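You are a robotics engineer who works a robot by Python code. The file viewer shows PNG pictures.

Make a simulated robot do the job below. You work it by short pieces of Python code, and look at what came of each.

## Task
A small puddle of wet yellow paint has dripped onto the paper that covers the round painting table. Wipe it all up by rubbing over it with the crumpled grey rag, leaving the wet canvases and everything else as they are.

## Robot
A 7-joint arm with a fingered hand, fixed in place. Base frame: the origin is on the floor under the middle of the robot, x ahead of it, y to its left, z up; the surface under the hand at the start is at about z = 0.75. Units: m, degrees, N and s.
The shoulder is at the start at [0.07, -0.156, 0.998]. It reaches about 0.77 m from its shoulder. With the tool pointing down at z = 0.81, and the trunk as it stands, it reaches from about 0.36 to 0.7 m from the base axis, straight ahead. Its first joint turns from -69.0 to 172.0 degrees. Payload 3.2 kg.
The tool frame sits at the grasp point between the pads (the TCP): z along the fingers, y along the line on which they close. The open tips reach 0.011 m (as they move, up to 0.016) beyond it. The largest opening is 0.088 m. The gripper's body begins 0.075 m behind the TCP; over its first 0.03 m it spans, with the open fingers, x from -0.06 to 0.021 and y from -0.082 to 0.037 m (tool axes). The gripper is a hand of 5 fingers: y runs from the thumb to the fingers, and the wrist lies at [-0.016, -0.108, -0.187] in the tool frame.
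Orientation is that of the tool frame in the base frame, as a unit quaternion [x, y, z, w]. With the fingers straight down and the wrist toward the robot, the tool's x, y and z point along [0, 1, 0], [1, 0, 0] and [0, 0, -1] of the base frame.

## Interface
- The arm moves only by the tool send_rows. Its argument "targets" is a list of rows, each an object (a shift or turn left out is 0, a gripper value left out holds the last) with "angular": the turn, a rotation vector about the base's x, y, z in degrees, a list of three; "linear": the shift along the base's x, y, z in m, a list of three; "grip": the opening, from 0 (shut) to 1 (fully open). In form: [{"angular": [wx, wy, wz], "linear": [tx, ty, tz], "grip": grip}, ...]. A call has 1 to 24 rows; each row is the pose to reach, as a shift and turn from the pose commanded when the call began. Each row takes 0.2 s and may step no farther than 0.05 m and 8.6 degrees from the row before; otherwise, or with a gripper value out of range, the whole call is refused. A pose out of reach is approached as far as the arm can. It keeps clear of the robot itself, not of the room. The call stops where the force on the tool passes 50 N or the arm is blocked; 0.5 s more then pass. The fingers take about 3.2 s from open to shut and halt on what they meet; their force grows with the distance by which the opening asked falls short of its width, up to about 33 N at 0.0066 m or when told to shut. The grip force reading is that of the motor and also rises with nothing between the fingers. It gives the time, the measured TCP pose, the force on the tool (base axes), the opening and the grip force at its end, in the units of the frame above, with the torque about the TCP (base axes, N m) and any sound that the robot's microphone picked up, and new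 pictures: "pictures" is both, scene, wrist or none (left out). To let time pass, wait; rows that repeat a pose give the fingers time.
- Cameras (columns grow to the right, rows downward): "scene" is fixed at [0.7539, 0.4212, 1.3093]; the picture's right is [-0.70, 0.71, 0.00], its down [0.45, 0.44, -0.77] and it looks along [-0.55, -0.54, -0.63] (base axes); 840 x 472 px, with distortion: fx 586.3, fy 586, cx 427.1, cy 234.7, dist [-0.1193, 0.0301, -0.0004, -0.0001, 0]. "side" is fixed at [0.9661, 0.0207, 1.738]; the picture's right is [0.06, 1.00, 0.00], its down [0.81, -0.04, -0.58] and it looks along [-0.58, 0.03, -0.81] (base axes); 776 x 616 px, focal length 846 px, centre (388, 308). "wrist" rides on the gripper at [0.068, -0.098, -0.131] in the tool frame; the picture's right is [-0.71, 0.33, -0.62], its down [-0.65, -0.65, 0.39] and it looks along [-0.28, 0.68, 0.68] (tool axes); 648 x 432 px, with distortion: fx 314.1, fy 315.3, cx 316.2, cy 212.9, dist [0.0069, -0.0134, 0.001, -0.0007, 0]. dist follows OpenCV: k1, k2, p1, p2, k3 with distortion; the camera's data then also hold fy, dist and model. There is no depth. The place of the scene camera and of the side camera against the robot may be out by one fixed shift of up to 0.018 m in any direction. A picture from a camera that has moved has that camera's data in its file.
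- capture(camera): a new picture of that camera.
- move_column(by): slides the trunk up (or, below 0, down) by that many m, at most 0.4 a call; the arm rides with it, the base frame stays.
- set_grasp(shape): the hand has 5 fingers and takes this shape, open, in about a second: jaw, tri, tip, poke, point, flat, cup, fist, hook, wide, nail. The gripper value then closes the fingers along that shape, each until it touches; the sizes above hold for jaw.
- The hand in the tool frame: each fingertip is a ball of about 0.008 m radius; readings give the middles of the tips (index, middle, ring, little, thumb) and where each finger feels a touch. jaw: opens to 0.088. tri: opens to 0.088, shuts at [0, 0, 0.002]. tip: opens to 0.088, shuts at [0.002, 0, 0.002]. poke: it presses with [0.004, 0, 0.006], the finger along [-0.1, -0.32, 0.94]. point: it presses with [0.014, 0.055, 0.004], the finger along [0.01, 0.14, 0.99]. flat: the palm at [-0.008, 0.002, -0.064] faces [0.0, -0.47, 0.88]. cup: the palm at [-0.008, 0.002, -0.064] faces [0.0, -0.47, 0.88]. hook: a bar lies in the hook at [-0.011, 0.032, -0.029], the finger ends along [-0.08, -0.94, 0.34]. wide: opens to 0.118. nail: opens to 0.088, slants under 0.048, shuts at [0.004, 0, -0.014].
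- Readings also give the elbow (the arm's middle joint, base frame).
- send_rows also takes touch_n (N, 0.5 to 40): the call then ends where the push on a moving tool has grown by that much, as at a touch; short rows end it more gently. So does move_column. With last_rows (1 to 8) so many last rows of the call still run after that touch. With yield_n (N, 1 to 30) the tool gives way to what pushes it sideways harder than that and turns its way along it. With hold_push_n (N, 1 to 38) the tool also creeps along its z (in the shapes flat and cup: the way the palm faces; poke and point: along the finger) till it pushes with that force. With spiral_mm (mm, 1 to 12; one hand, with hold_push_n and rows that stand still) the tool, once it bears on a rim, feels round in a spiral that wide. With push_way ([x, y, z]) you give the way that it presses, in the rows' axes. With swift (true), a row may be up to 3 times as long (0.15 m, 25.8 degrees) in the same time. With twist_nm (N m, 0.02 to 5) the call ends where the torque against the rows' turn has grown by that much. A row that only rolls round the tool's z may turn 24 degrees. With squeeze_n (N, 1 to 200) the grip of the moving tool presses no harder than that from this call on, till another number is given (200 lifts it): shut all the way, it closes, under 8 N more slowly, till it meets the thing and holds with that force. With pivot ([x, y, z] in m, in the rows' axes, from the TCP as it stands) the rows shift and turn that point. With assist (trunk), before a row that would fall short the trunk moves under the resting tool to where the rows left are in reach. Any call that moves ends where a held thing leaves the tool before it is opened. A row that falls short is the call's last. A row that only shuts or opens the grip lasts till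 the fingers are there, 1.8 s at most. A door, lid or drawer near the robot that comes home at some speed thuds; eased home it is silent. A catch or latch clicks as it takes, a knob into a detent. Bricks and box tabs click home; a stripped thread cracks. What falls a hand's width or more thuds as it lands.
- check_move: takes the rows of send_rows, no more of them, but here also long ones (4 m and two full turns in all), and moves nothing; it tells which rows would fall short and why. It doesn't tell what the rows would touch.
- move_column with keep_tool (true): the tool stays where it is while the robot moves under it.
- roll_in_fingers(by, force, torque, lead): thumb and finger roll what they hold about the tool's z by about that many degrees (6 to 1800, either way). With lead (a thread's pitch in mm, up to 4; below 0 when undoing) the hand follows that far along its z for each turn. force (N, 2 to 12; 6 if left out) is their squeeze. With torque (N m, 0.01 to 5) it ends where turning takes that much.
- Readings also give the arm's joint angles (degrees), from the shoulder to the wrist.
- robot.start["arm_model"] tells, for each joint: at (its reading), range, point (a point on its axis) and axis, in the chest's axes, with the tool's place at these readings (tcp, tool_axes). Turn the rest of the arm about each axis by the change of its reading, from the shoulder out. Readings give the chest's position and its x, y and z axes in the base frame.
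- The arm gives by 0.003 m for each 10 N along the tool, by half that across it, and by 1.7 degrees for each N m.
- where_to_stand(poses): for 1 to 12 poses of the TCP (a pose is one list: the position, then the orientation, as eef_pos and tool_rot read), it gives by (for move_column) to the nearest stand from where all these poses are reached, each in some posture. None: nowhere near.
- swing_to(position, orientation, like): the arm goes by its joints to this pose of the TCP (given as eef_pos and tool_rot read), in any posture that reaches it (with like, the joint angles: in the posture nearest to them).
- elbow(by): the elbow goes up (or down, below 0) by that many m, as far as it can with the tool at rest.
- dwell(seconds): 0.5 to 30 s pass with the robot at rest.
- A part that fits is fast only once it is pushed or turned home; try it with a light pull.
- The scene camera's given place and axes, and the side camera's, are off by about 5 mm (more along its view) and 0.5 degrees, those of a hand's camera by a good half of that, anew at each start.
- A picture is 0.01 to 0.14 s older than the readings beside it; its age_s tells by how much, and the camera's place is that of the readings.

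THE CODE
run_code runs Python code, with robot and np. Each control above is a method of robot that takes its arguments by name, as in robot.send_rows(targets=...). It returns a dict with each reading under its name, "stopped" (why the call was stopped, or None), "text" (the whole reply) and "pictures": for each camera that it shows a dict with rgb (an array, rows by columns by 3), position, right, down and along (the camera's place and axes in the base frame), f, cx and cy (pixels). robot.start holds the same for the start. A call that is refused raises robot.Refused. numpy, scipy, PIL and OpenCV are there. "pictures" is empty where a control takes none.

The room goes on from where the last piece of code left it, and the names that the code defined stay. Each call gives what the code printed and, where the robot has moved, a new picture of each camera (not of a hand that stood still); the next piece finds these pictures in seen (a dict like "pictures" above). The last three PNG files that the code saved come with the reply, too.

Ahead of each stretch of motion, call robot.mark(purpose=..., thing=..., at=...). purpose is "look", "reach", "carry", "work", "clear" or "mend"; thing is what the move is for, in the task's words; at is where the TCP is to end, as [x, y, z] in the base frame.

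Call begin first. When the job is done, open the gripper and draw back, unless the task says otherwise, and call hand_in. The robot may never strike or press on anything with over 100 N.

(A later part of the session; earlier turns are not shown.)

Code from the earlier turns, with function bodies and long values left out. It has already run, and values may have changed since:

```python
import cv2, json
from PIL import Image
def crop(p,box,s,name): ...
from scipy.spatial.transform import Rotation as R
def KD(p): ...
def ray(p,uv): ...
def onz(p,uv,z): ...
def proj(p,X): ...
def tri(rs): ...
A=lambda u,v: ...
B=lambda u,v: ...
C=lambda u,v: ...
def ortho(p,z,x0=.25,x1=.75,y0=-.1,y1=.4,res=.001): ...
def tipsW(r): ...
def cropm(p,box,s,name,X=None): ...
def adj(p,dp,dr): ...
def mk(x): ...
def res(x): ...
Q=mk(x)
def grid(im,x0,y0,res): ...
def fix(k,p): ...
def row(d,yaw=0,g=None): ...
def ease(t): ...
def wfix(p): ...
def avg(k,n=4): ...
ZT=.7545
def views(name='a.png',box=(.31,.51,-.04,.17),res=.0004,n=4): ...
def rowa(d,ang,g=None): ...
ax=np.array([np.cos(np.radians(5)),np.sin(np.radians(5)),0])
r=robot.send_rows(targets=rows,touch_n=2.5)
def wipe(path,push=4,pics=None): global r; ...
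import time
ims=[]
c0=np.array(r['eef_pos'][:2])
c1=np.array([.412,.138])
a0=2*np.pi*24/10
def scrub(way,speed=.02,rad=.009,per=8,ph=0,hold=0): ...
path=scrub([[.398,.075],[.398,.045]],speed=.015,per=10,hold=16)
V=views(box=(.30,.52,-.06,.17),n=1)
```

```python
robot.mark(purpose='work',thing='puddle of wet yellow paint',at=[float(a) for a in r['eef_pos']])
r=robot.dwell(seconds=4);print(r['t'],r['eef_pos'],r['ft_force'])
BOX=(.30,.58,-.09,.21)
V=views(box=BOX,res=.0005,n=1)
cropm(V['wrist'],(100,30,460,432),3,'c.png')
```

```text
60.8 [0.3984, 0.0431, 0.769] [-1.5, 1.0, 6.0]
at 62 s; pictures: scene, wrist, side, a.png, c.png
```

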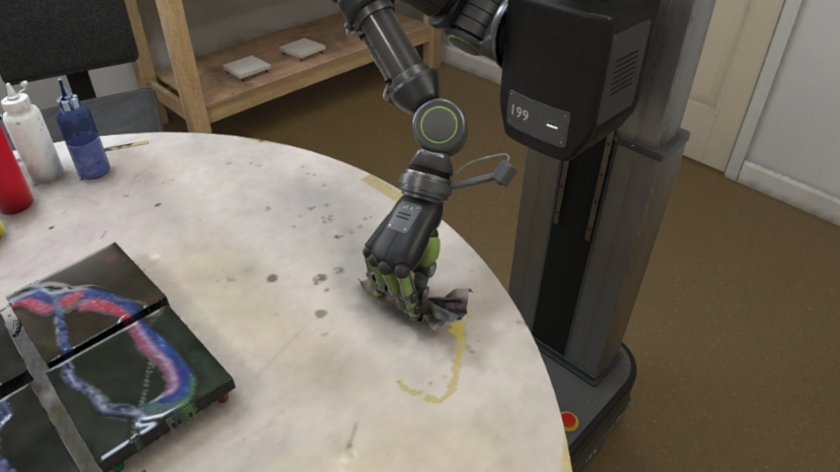

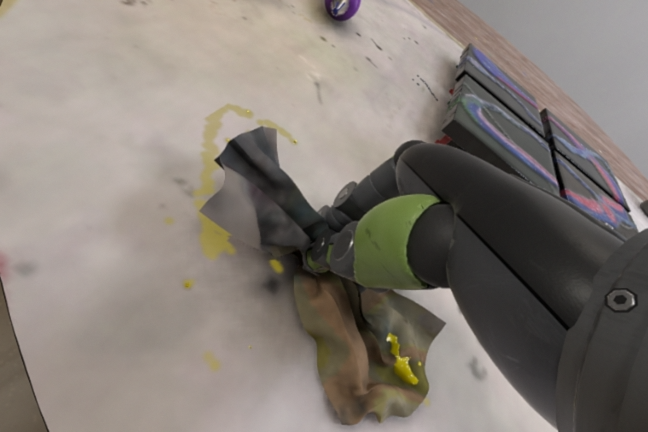

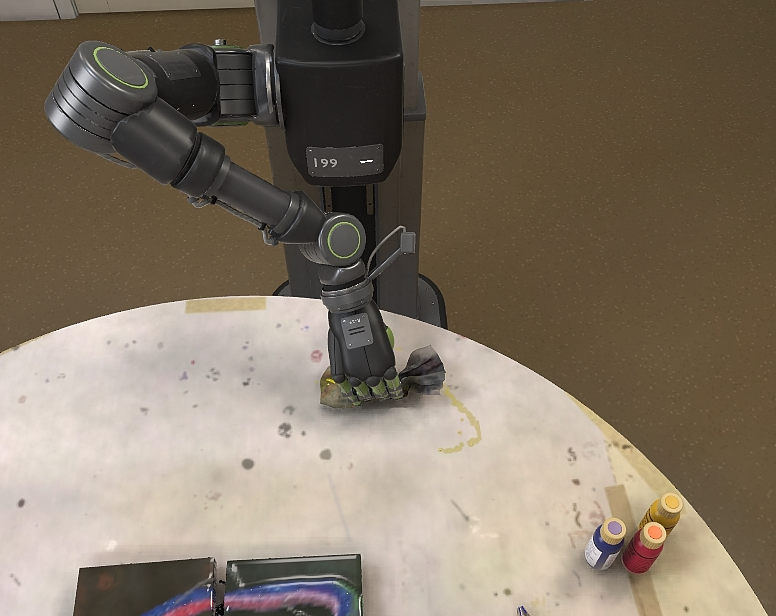

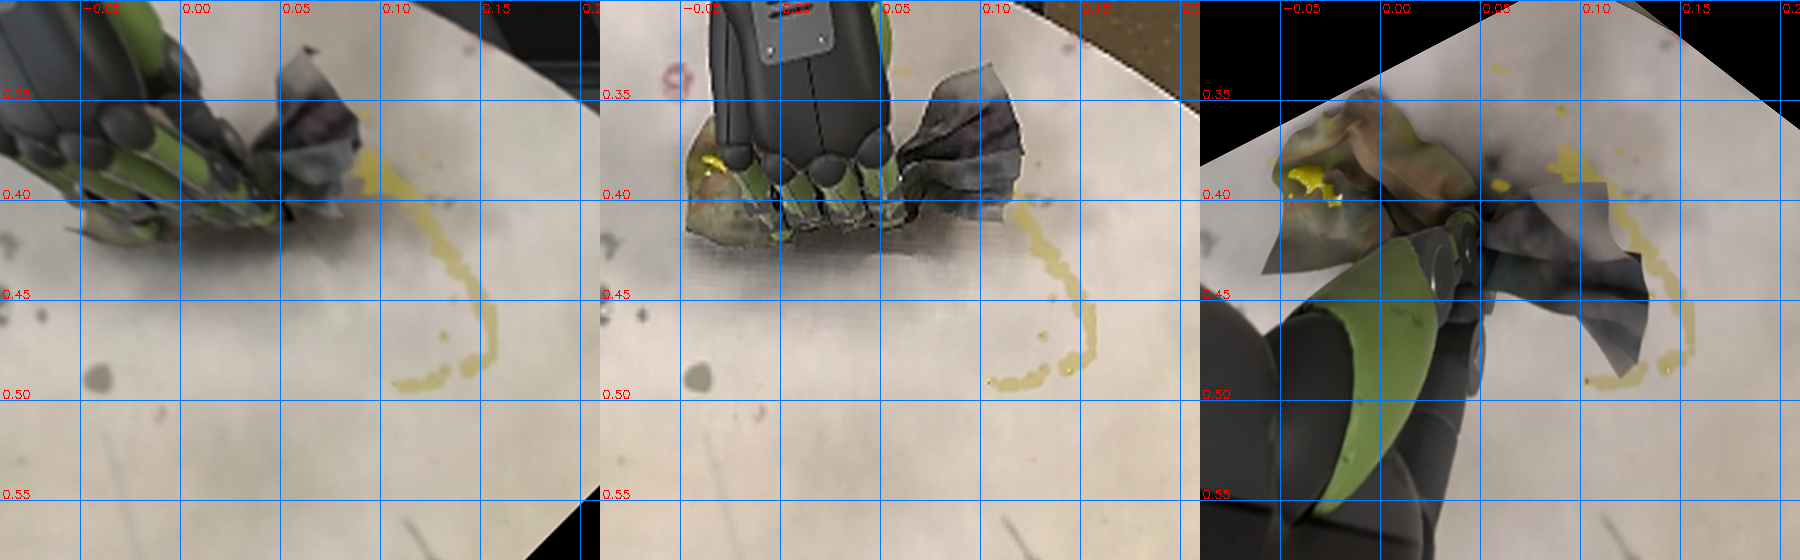

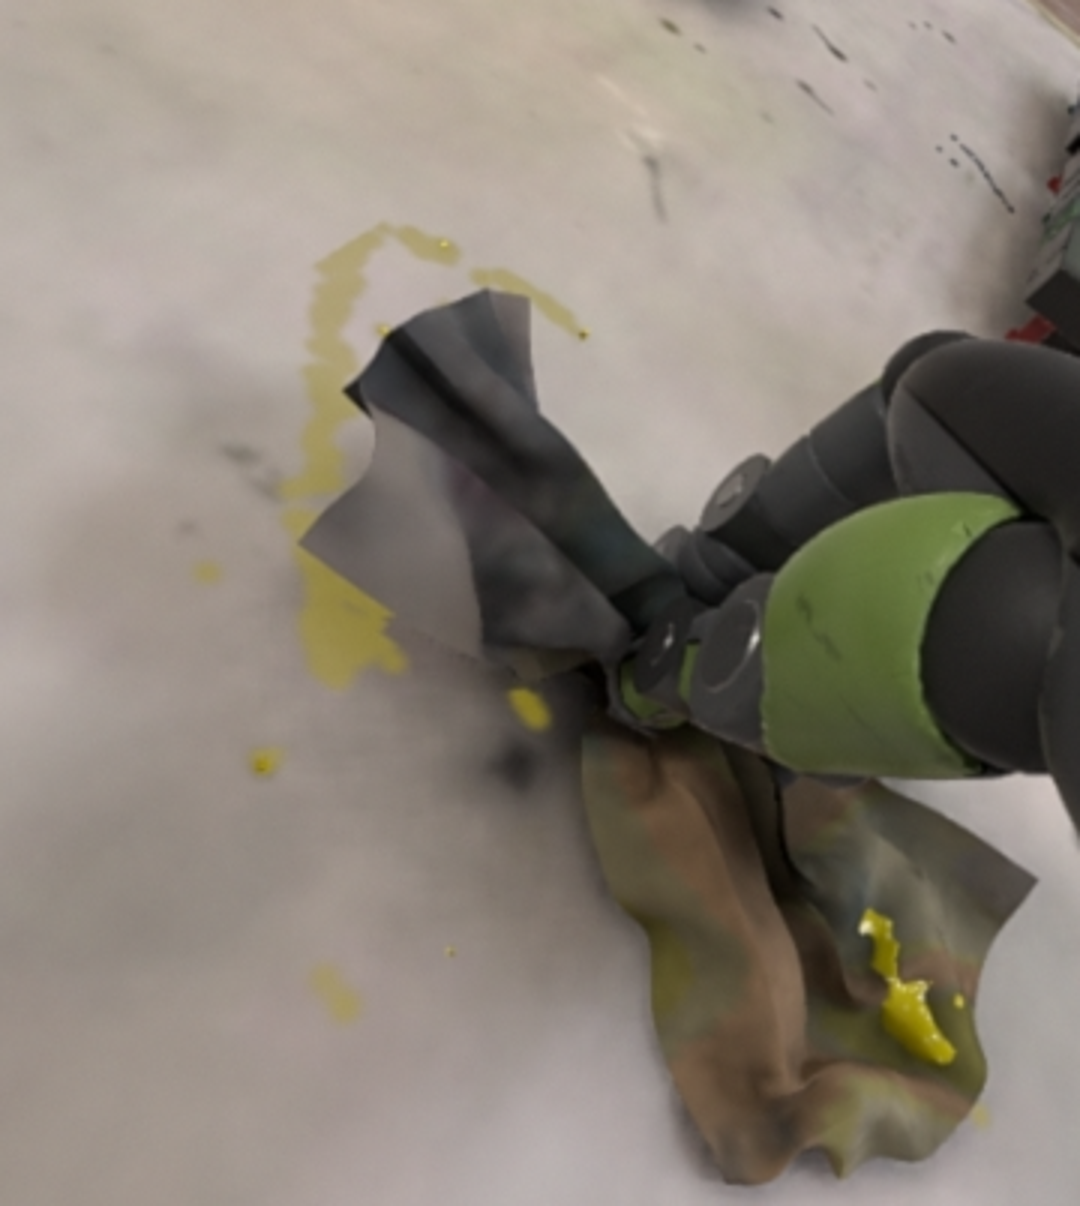

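```python
cropm(V['scene'],(390,265,490,345),10,'a.png')
cropm(V['side'],(370,330,470,410),10,'b.png')
cropm(V['wrist'],(185,115,345,290),6,'c.png')
cur=np.array(r['eef_pos'])
for tilt in (-38,-45):
    way=[[.39,-.08,.79],[.39,-.08,.765],[.34,.02,.765],[.39,.06,.765],[.47,.12,.765],[.5,.05,.765]]
    print(robot.check_move(targets=[rowa(np.array(w)-cur,ax*tilt) for w in way])['text'])
```

```text
every row is in reach
fingertips at the last pose, as now bent (base frame): [[0.517, 0.059, 0.756], [0.512, 0.042, 0.76], [0.511, 0.027, 0.773], [0.527, 0.019, 0.791], [0.504, 0.053, 0.762]]
every row is in reach
fingertips at the last pose, as now bent (base frame): [[0.518, 0.058, 0.755], [0.512, 0.041, 0.761], [0.511, 0.029, 0.776], [0.527, 0.023, 0.795], [0.504, 0.053, 0.761]]
at 67 s; pictures: scene, wrist, side, a.png, b.png, c.png
```

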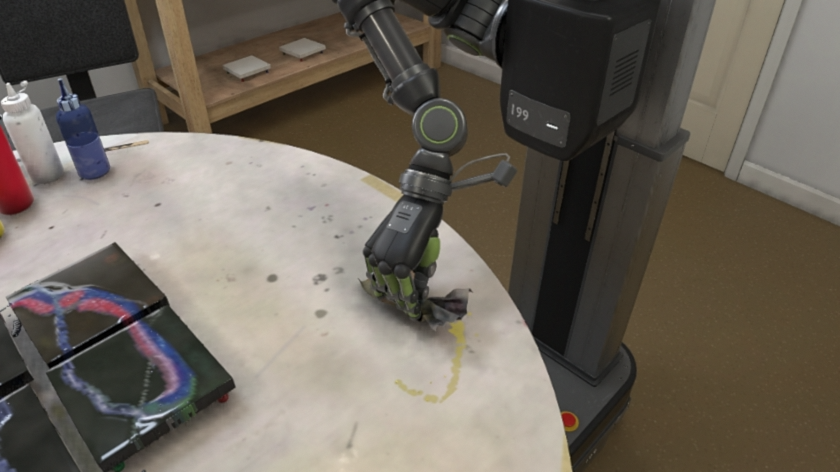

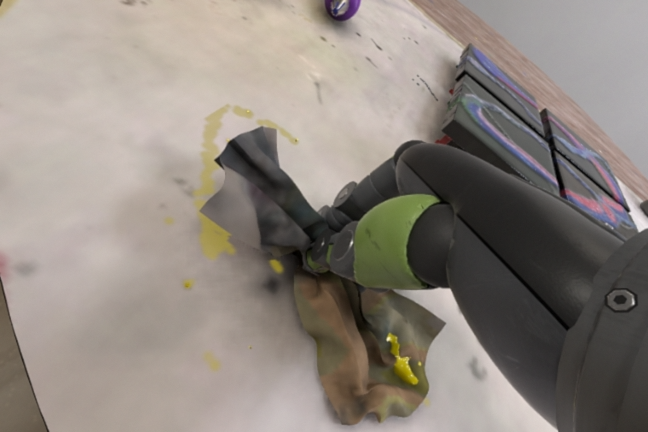

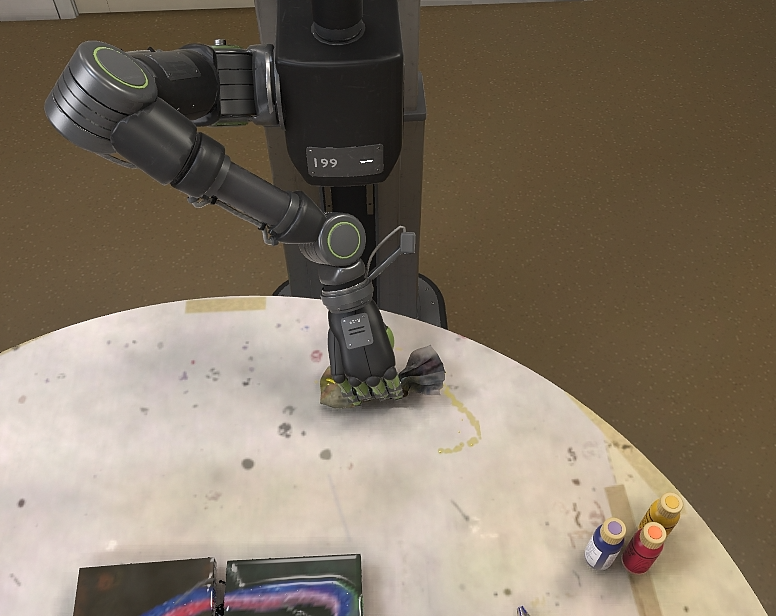

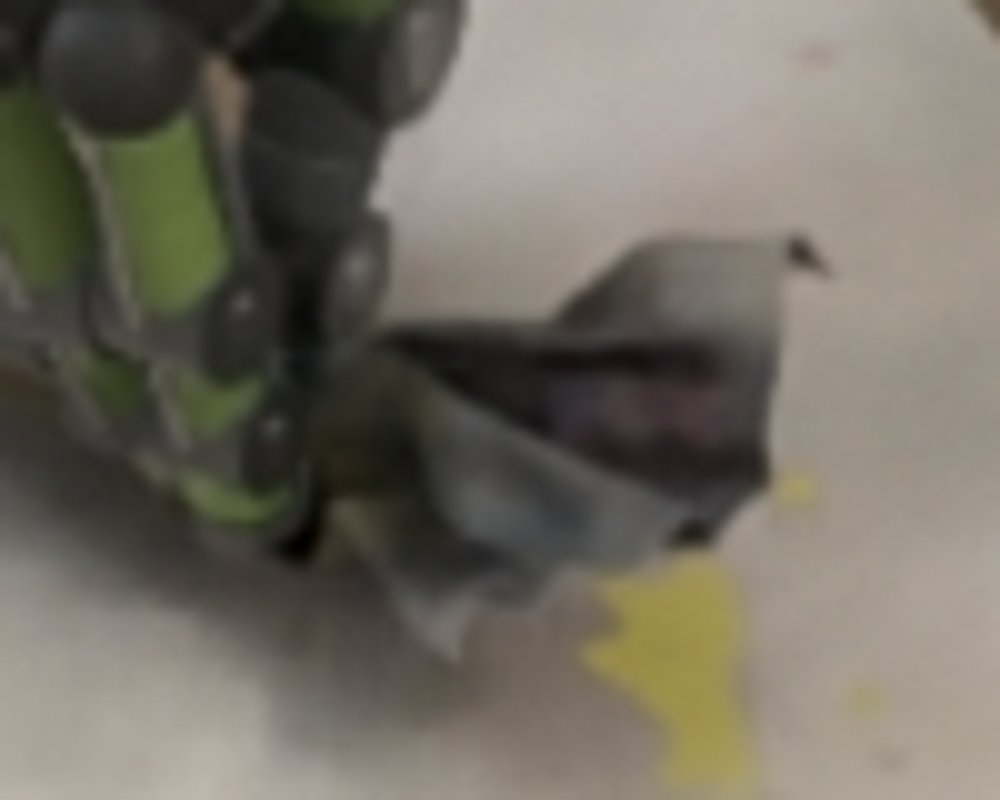

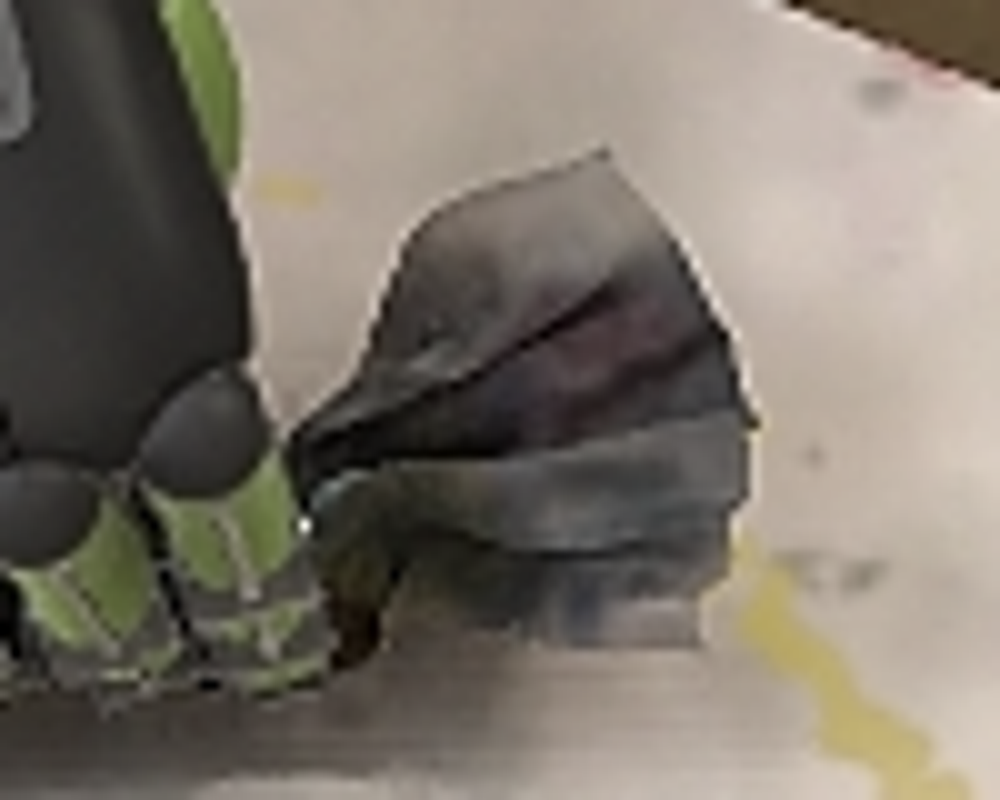

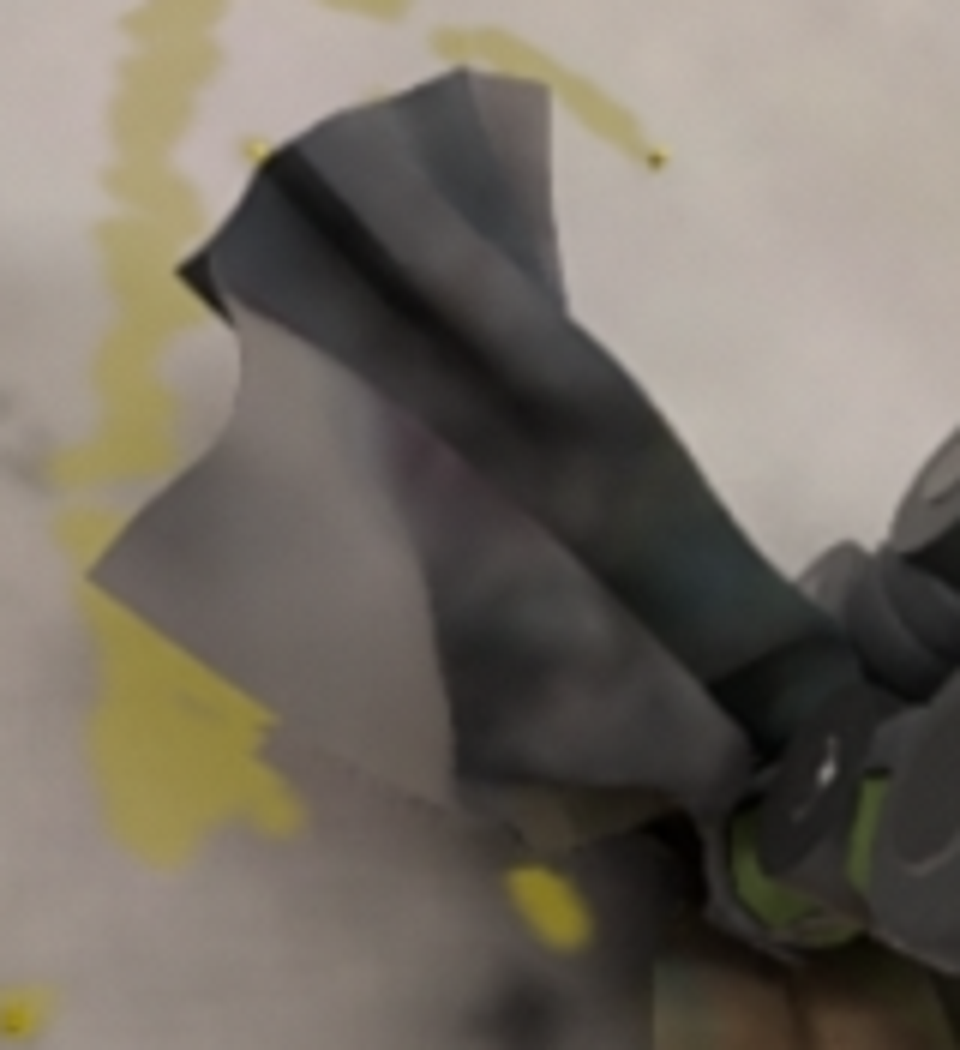

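```python
A=lambda u,v:(390+u/10-.5,265+v/10-.5)
B=lambda u,v:(370+u/10-.5,330+v/10-.5)
C=lambda u,v:(185+u/6-.5,115+v/6-.5)
cs={'near':(A(832,275),B(605,148),C(88,577)),'far':(A(455,662),B(700,645),C(550,88)),'mid':(A(700,545),B(757,425),C(176,270))}
for k,(a,b,c) in cs.items():
    X,e=tri([ray(V['scene'],a),ray(V['side'],b),ray(V['wrist'],c)]);X[2]-=.003
    print(k,X,e,[R.from_rotvec(ax*np.radians(t)).apply(X-cur) for t in(-38,-45,-52)])
Rt=R.from_quat(r['tool_rot'])
for t in (-45,-52):
    Rn=R.from_rotvec(ax*np.radians(t))*Rt
    print(t,Rn.apply([[.068,-.098,-.131],[-.016,-.108,-.187],[.024,-.06,-.06]]),Rn.apply(r['fingertips']))
```

```text
near [0.3619 0.0999 0.7981] [0.0011, 0.0008, 0.0005] [array([-0.0369,  0.062 , -0.0139]), array([-0.0368,  0.0598, -0.0217]), array([-0.0365,  0.0567, -0.0292])]
far [0.4344 0.1064 0.793 ] [0.0005, 0.0006, 0.0004] [array([ 0.0358,  0.0654, -0.018 ]), array([ 0.036 ,  0.0627, -0.0254]), array([ 0.0363,  0.0592, -0.0325])]
mid [0.3978 0.1153 0.7873] [0.0041, 0.0025, 0.0026] [array([-0.0003,  0.0682, -0.0299]), array([ 0.0001,  0.0641, -0.0379]), array([ 0.0005,  0.059 , -0.0454])]
-45 [[-0.109   0.1187  0.0737]
 [-0.1153  0.0774  0.1662]
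 [-0.0644  0.047   0.0376]] [[ 0.0155  0.007  -0.0056]
 [ 0.0097 -0.0099  0.0002]
 [ 0.0099 -0.0228  0.0151]
 [ 0.0247 -0.0281  0.0333]
 [ 0.0021  0.0017  0.0003]]
-52 [[-0.1097  0.1266  0.0576]
 [-0.117   0.0969  0.1543]
 [-0.0648  0.0512  0.0309]] [[ 0.0156  0.0063 -0.0062]
 [ 0.0097 -0.0098  0.0016]
 [ 0.0097 -0.0208  0.0179]
 [ 0.0244 -0.0238  0.0368]
 [ 0.0021  0.0017  0.0001]]
at 67 s; pictures: none, as the robot has not moved
```

```python
cur=np.array(r['eef_pos']);tgt=np.array([.393,-.088,.803]);d=tgt-cur
N=12;rows=[]
for i in range(1,N+1):
    t=i/N;e=ease(max(0,(t-.2)/.8));ez=ease(min(1,t*2.5))
    rows.append(rowa([d[0]*e,d[1]*e,d[2]*ez],-44*ax*ease(t)))
robot.mark(purpose='work',thing='puddle of wet yellow paint',at=[.393,-.088,.765])
r=robot.send_rows(targets=rows);print(r['text'])
BOX=(.29,.55,-.13,.19)
V=views(box=BOX,res=.0005,n=1)
```

```text
t: 71.7
eef_pos: [0.3946, -0.0871, 0.7997]
tool_rot: [0.649, 0.71, -0.187, 0.201]
ft_force: [0.1, -0.5, 0.4]
ft_torque: [-0.01, -0.02, -0.01]
grip_width: 0.0018
grasp_force: 15.2
shape: jaw
fingertips: [[0.0081, 0.0185, 0.0029], [-0.0144, 0.0042, 0.0049], [-0.0278, 0.0056, 0.0004], [-0.0425, 0.0148, -0.0119], [0.0013, 0.0041, -0.0027]]
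joint angles: [149.3, 13.6, 39.0, 137.5, 77.0, 65.6, -85.3]
elbow: [0.213, -0.1947, 1.2007]
joints allow a turn about the tool's z of: [310.0, -50.0]
trunk travel left (down, up): [-0.624, 0.216]
chest position: [0.0012, -0.0001, 0.9972]
chest axes: [[1.0, 0.0, -0.0004], [0.0, 1.0, 0.0007], [0.0004, -0.0007, 1.0]]
at 74 s; pictures: scene, wrist, side, a.png
```

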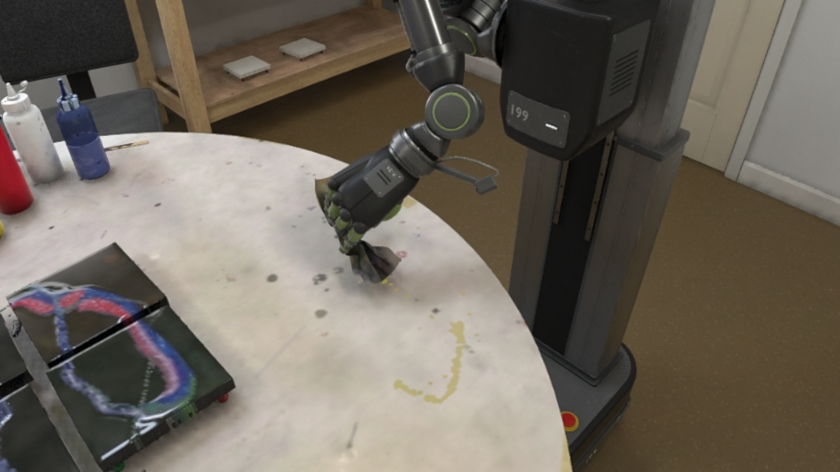

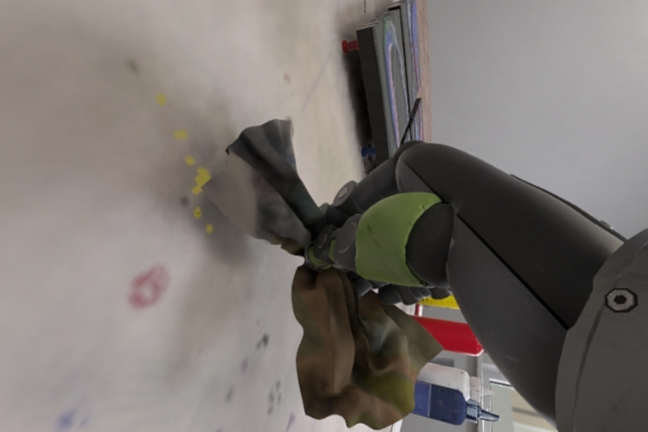

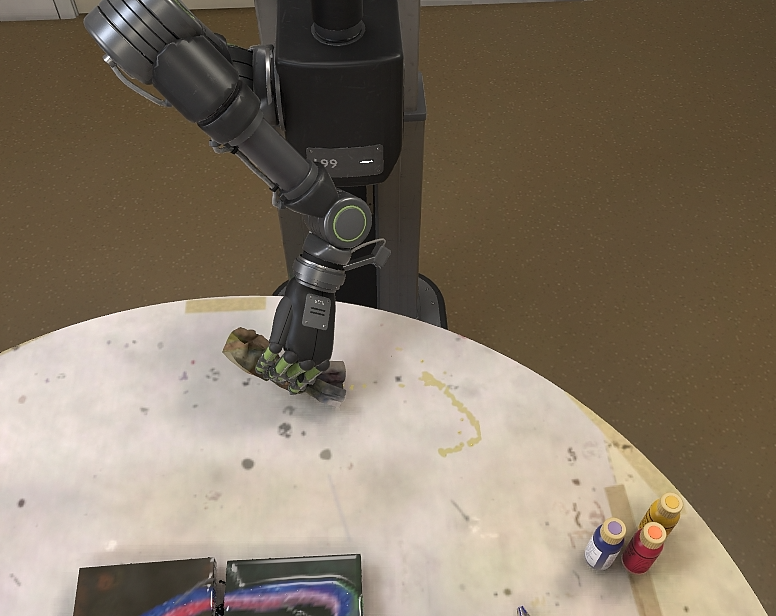

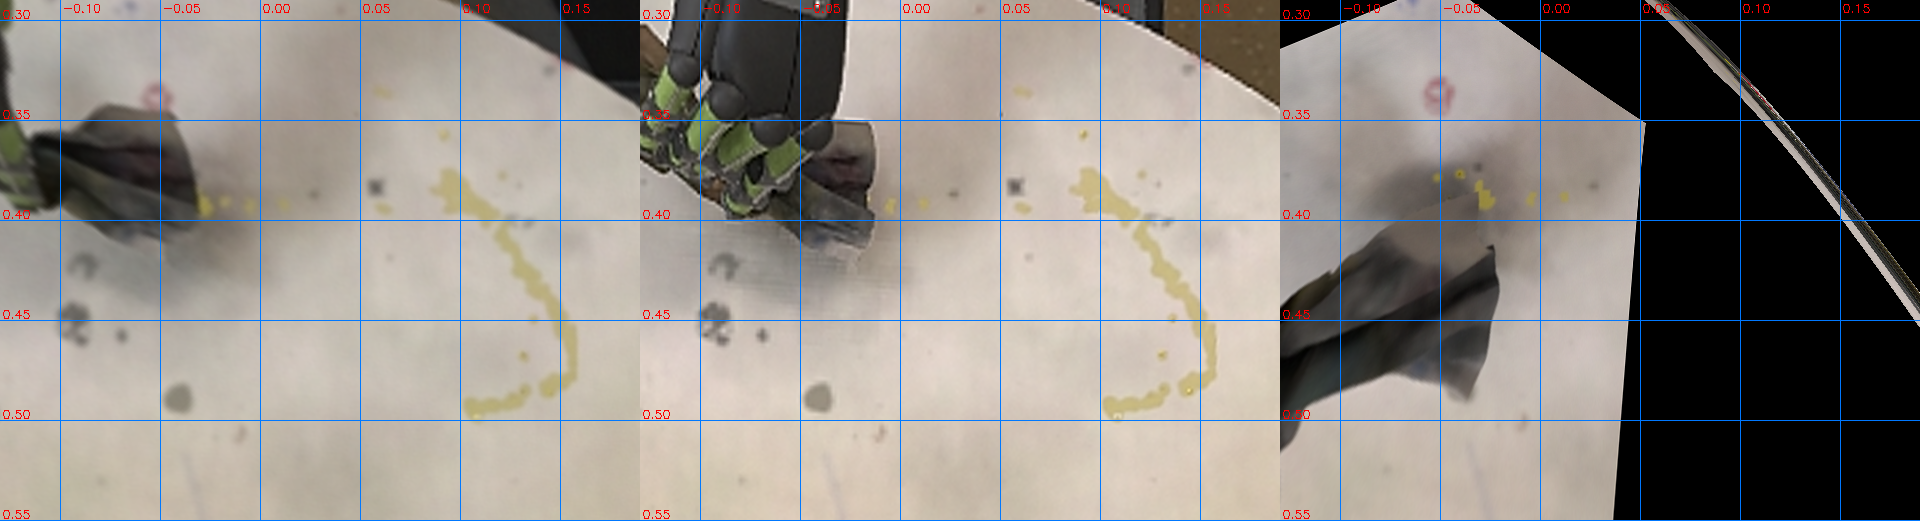

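```python
def wipe(path,push=2):
    global r
    robot.mark(purpose='work',thing='puddle of wet yellow paint',at=[float(path[-1][0]),float(path[-1][1]),.766])
    for s in range(0,len(path),24):
        cur=np.array(r['eef_pos']) if s==0 else path[s-1]
        r=robot.send_rows(targets=[row([p[0]-cur[0],p[1]-cur[1],0]) for p in path[s:s+24]],hold_push_n=push,push_way=[0,0,-1])
        print(r['t'],r['eef_pos'],r['ft_force'],r['grip_width'],r['grasp_force'],r['stopped'])
        if r['stopped']:break
robot.mark(purpose='work',thing='puddle of wet yellow paint',at=[.388,-.098,.766])
rows=[row([-.005*min(1,i/4),-.01*min(1,i/6),-.005*i]) for i in range(1,9)]
r=robot.send_rows(targets=rows,touch_n=2);print(r['eef_pos'],r['stopped'],r['grasp_force'])
if r['eef_pos'][2]<.78:
    path=scrub([[.386,-.10],[.39,-.005]],speed=.0205,rad=.01,per=8);print(len(path))
    wipe(path)
V=views(box=BOX,res=.0005,n=1)
```

```text
[0.3902, -0.096, 0.7655] stopped in row 8: the force on the tool changed by as much as was asked; the commanded pose now lies on the row's line, as far along as the tool got 18.0
25
82.3 [0.3936, -0.0075, 0.764] [-0.3, 0.2, 2.1] 0.0061 14.6 None
83.4 [0.3901, -0.0063, 0.7647] [-0.1, 0.2, 1.9] 0.0038 14.7 None
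at 85 s; pictures: scene, wrist, side, a.png
```

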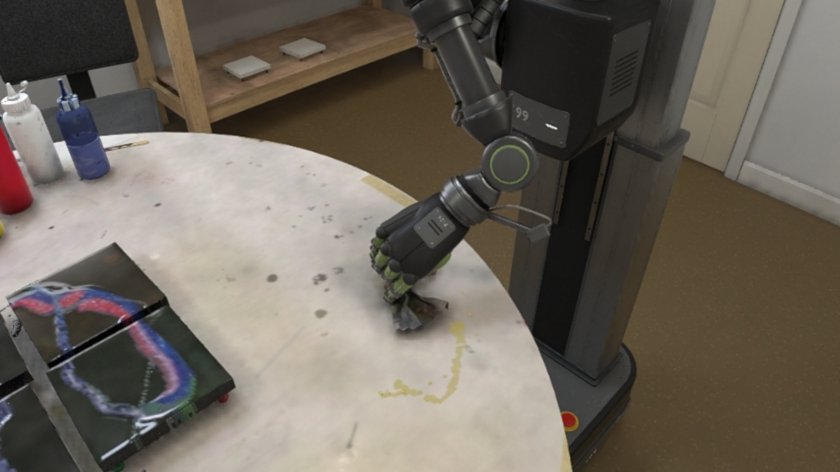

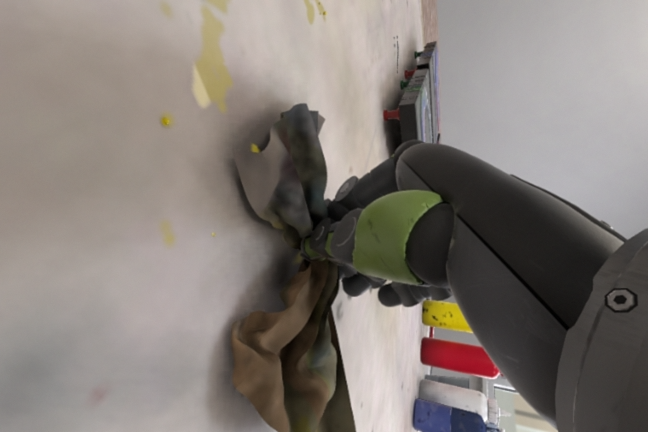

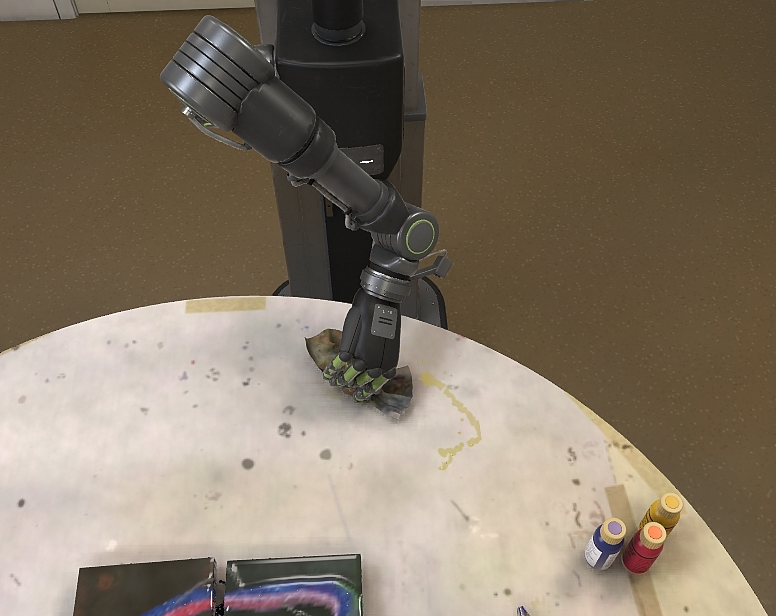

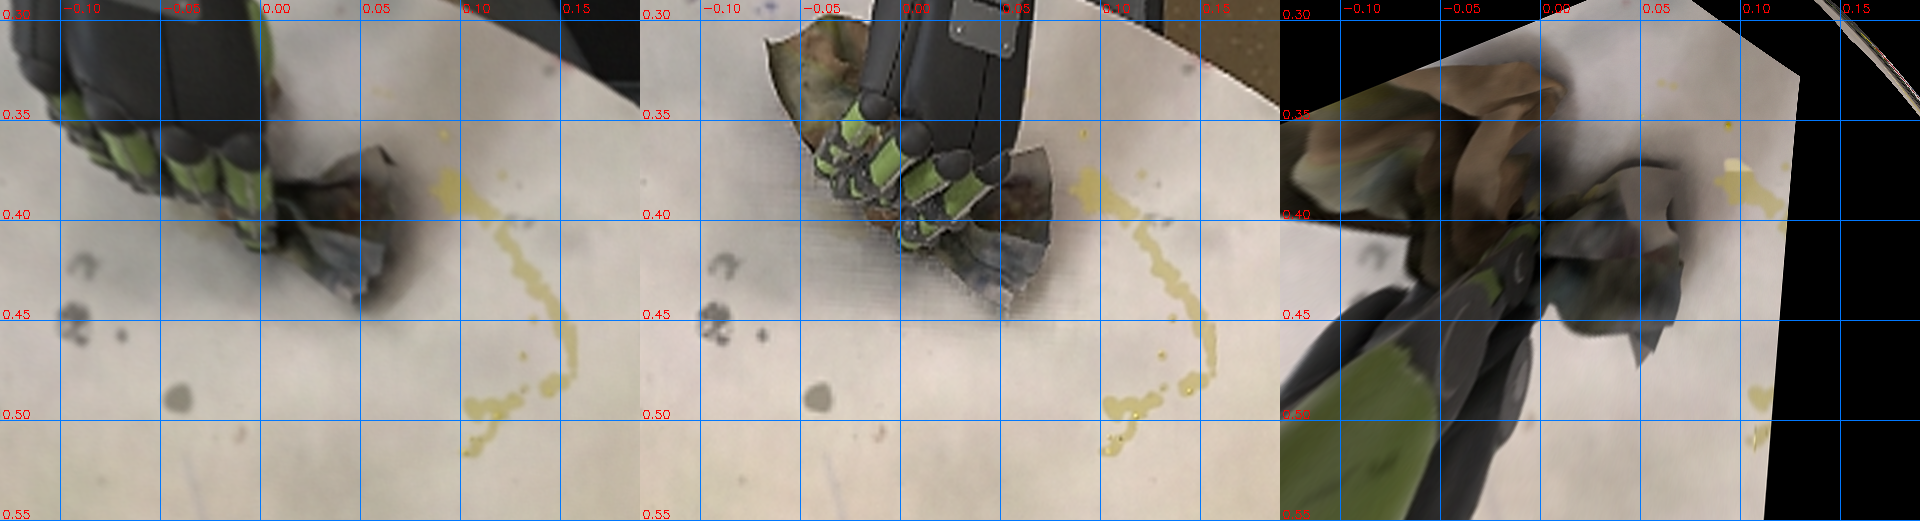

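```python
def scrubN(way,n,rad=.01,per=8,ph=0):
    c0=np.array(r['eef_pos'][:2]);Wp=np.vstack([c0,way])
    L=np.r_[0,np.cumsum(np.linalg.norm(np.diff(Wp,axis=0),axis=1))];out=[]
    for i in range(1,n+1):
        s=L[-1]*i/n;c=np.array([np.interp(s,L,Wp[:,0]),np.interp(s,L,Wp[:,1])]);a=ph+2*np.pi*i/per
        out.append(c+min(1,i/3,(n-i)/3)*rad*np.array([np.cos(a),np.sin(a)]))
    print('speed',L[-1]/n/.2)
    return out
path=scrubN([[.338,.002],[.338,.028],[.375,.06],[.42,.088]],48)
cur=np.array(r['eef_pos'])
c=robot.check_move(targets=[row([p[0]-cur[0],p[1]-cur[1],0]) for p in path[:24]]);print(c['text'])
if c['text'].startswith('every row'):
    wipe(path);print(r['fingertips'])
    BOX=(.29,.58,-.08,.22)
    V=views(box=BOX,res=.0005,n=1)
```

```text
speed 0.018820342634659412
every row is in reach
fingertips at the last pose, as now bent (base frame): [[0.378, 0.044, 0.758], [0.359, 0.026, 0.767], [0.364, 0.013, 0.78], [0.365, 0.006, 0.799], [0.363, 0.043, 0.764]]
95.1 [0.3567, 0.0372, 0.7665] [-0.5, -0.4, 2.6] 0.005 21.4 None
100.8 [0.4205, 0.0898, 0.7657] [0.9, 0.1, 1.8] 0.0043 18.6 None
[[0.009, 0.023, 0.003], [-0.0093, -0.0006, 0.0021], [-0.028, 0.0056, -0.0004], [-0.0437, 0.0054, -0.0118], [0.0068, 0.0085, -0.0021]]
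at 103 s; pictures: scene, wrist, side, a.png
```

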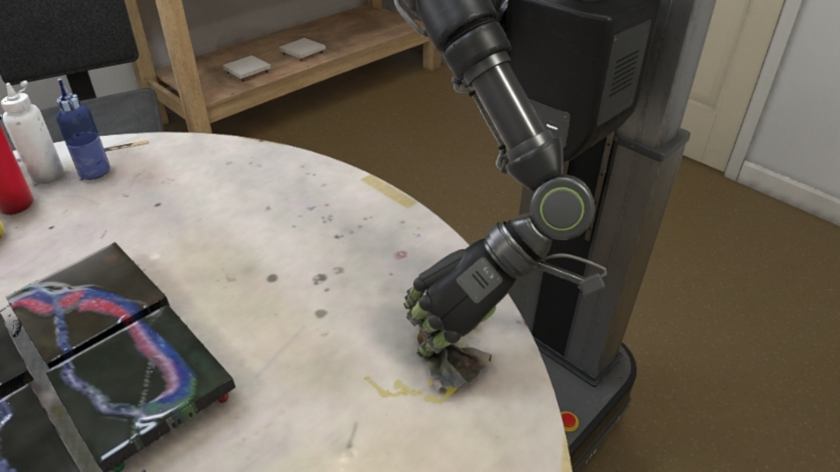

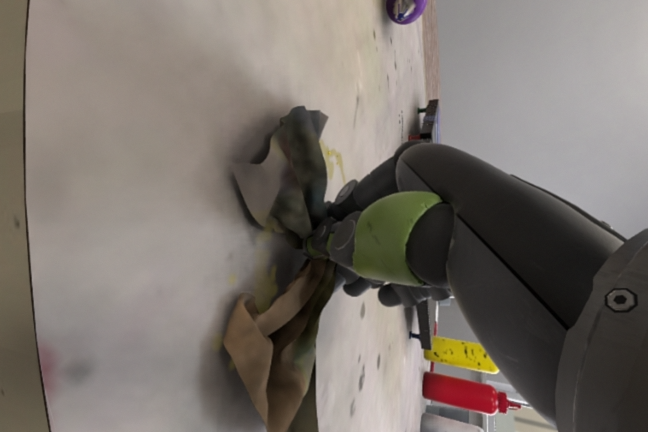

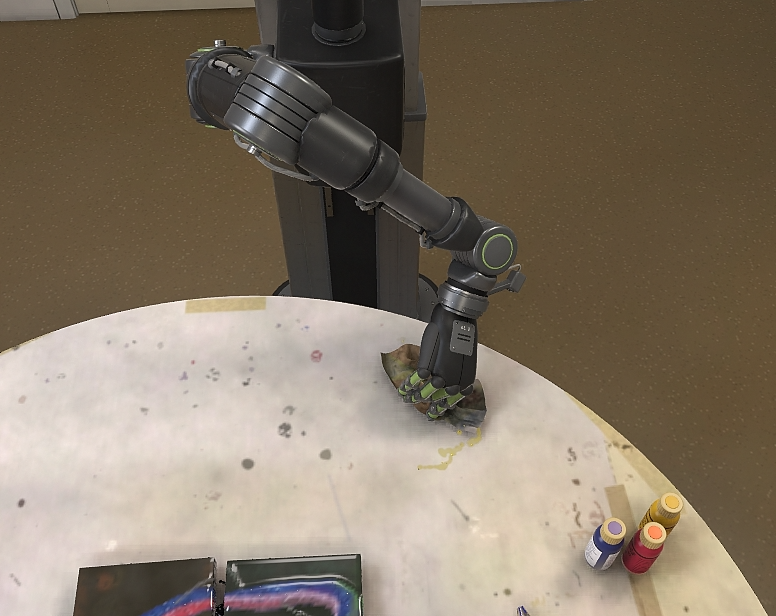

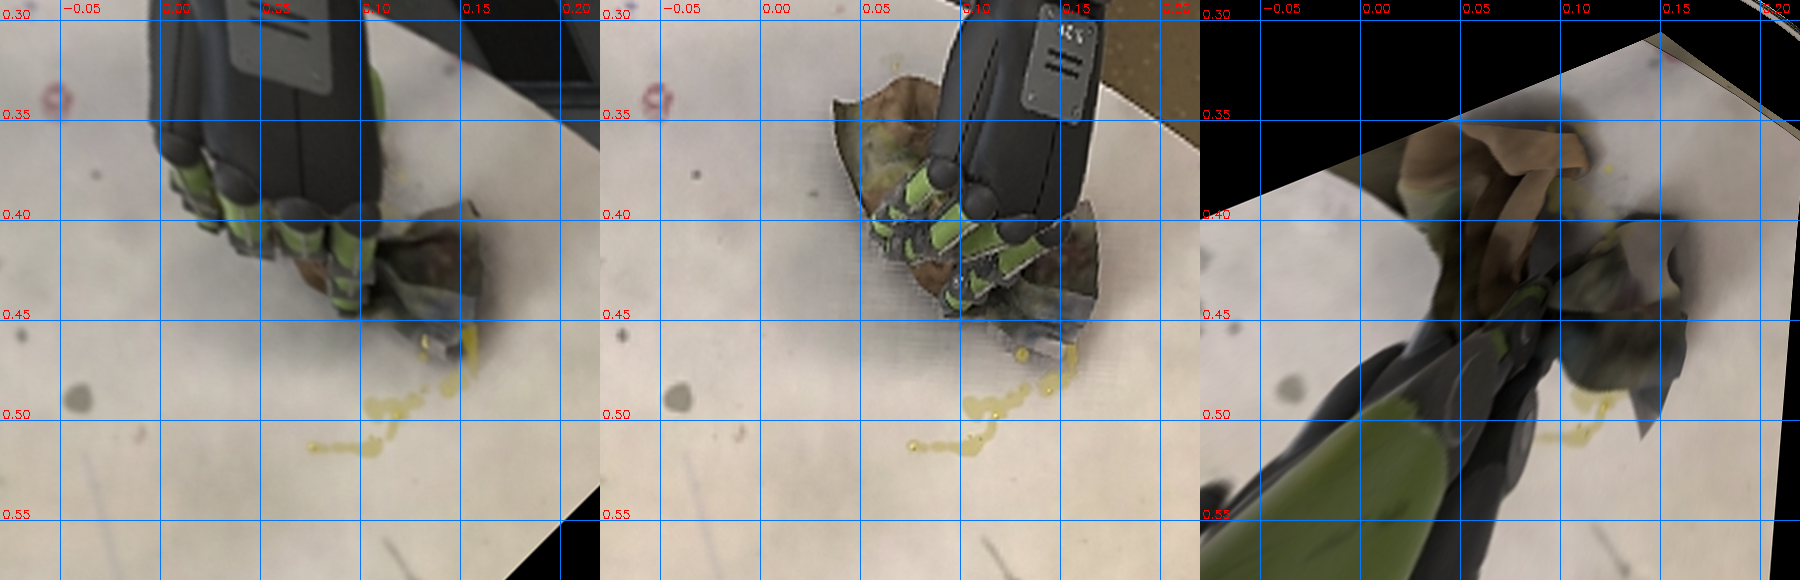

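```python
path=scrubN([[.44,.105],[.468,.105],[.488,.065],[.503,.04],[.503,.0]],48)
wipe(path);print(r['fingertips'])
V=views(box=BOX,res=.0005,n=1)
```

```text
speed 0.017354208186359892
108.7 [0.4904, 0.0775, 0.7659] [-0.7, -1.2, 3.4] 0.0042 33.0 None
114.3 [0.5028, 0.0006, 0.7644] [0.0, 1.6, 1.2] 0.007 14.4 None
[[0.0076, 0.0244, 0.0025], [-0.011, -0.0063, -0.0003], [-0.028, 0.0056, -0.0004], [-0.0437, 0.0054, -0.0118], [0.0049, 0.0104, -0.0042]]
at 116 s; pictures: scene, wrist, side, a.png
```

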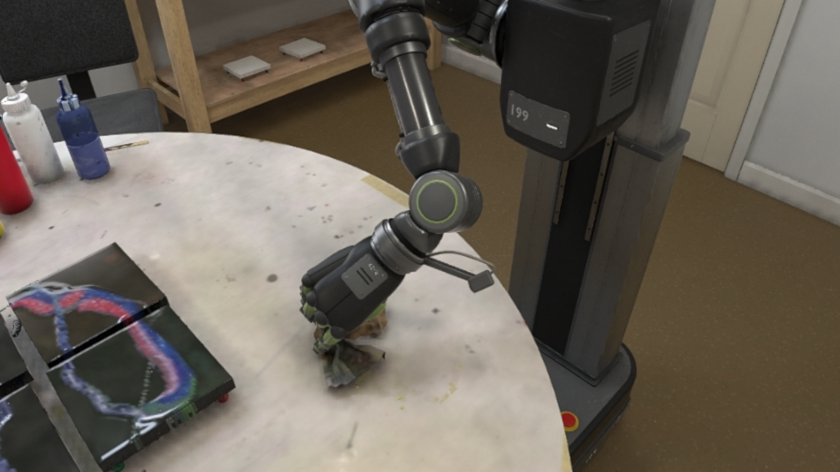

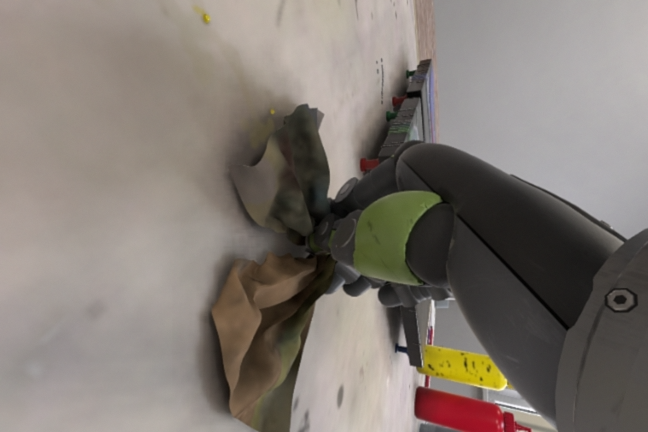

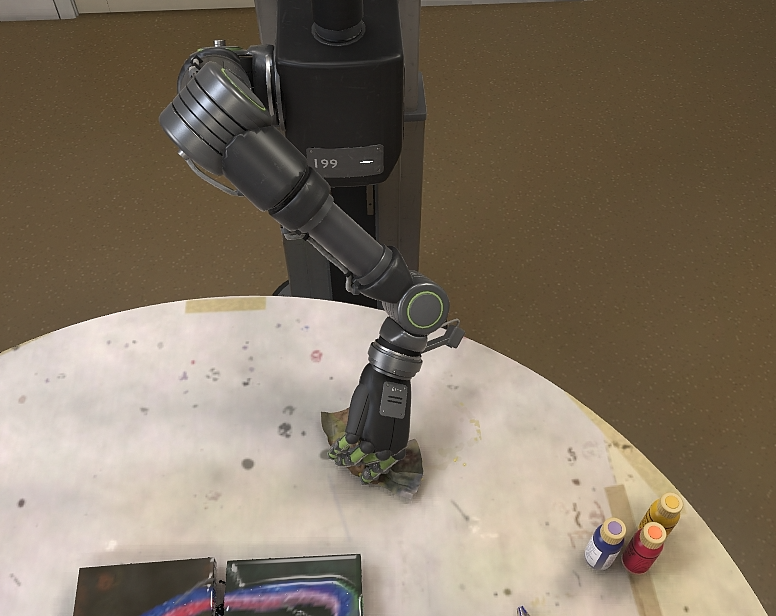

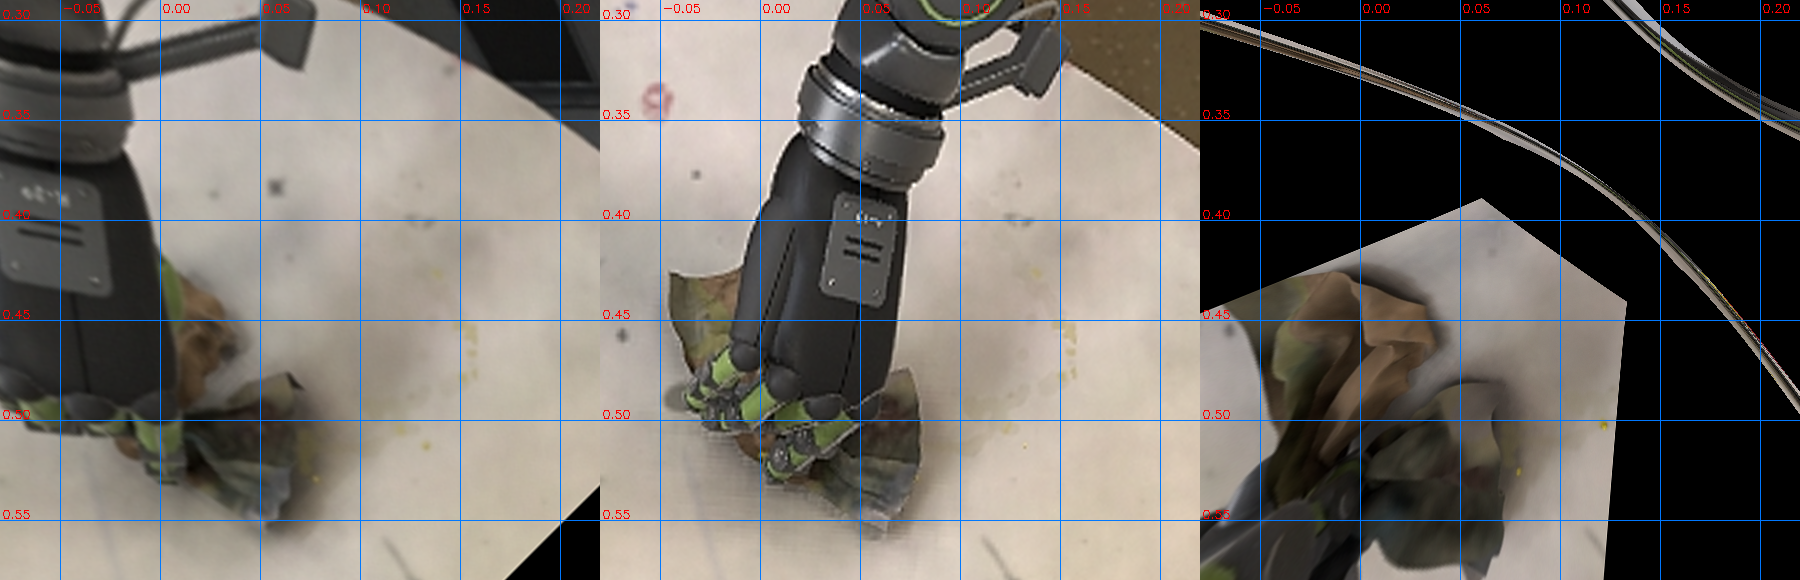

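```python
def yel(p,box,res):
    o=ortho(p,ZT,*box,res).astype(np.float32)+1
    o=cv2.GaussianBlur(o,(0,0),1.5)
    return np.log((o[...,0]+o[...,1])/2/o[...,2])
def ymap(V,box=(.26,.60,-.12,.22),res=.0005,name='b.png'):
    out=[]
    for k in ['scene','side']:
        d=yel(V[k],box,res)-yel(Q[k],box,res);d-=np.median(d)
        g=np.clip(60+d*1200,0,255).astype(np.uint8)
        out.append(grid(np.dstack([g]*3),box[0],box[2],res))
    Image.fromarray(np.hstack(out)).save(name)
V={k:avg(k,3) for k in ['scene','side']}
ymap(V)
```

```text
at 117 s; pictures: b.png
```

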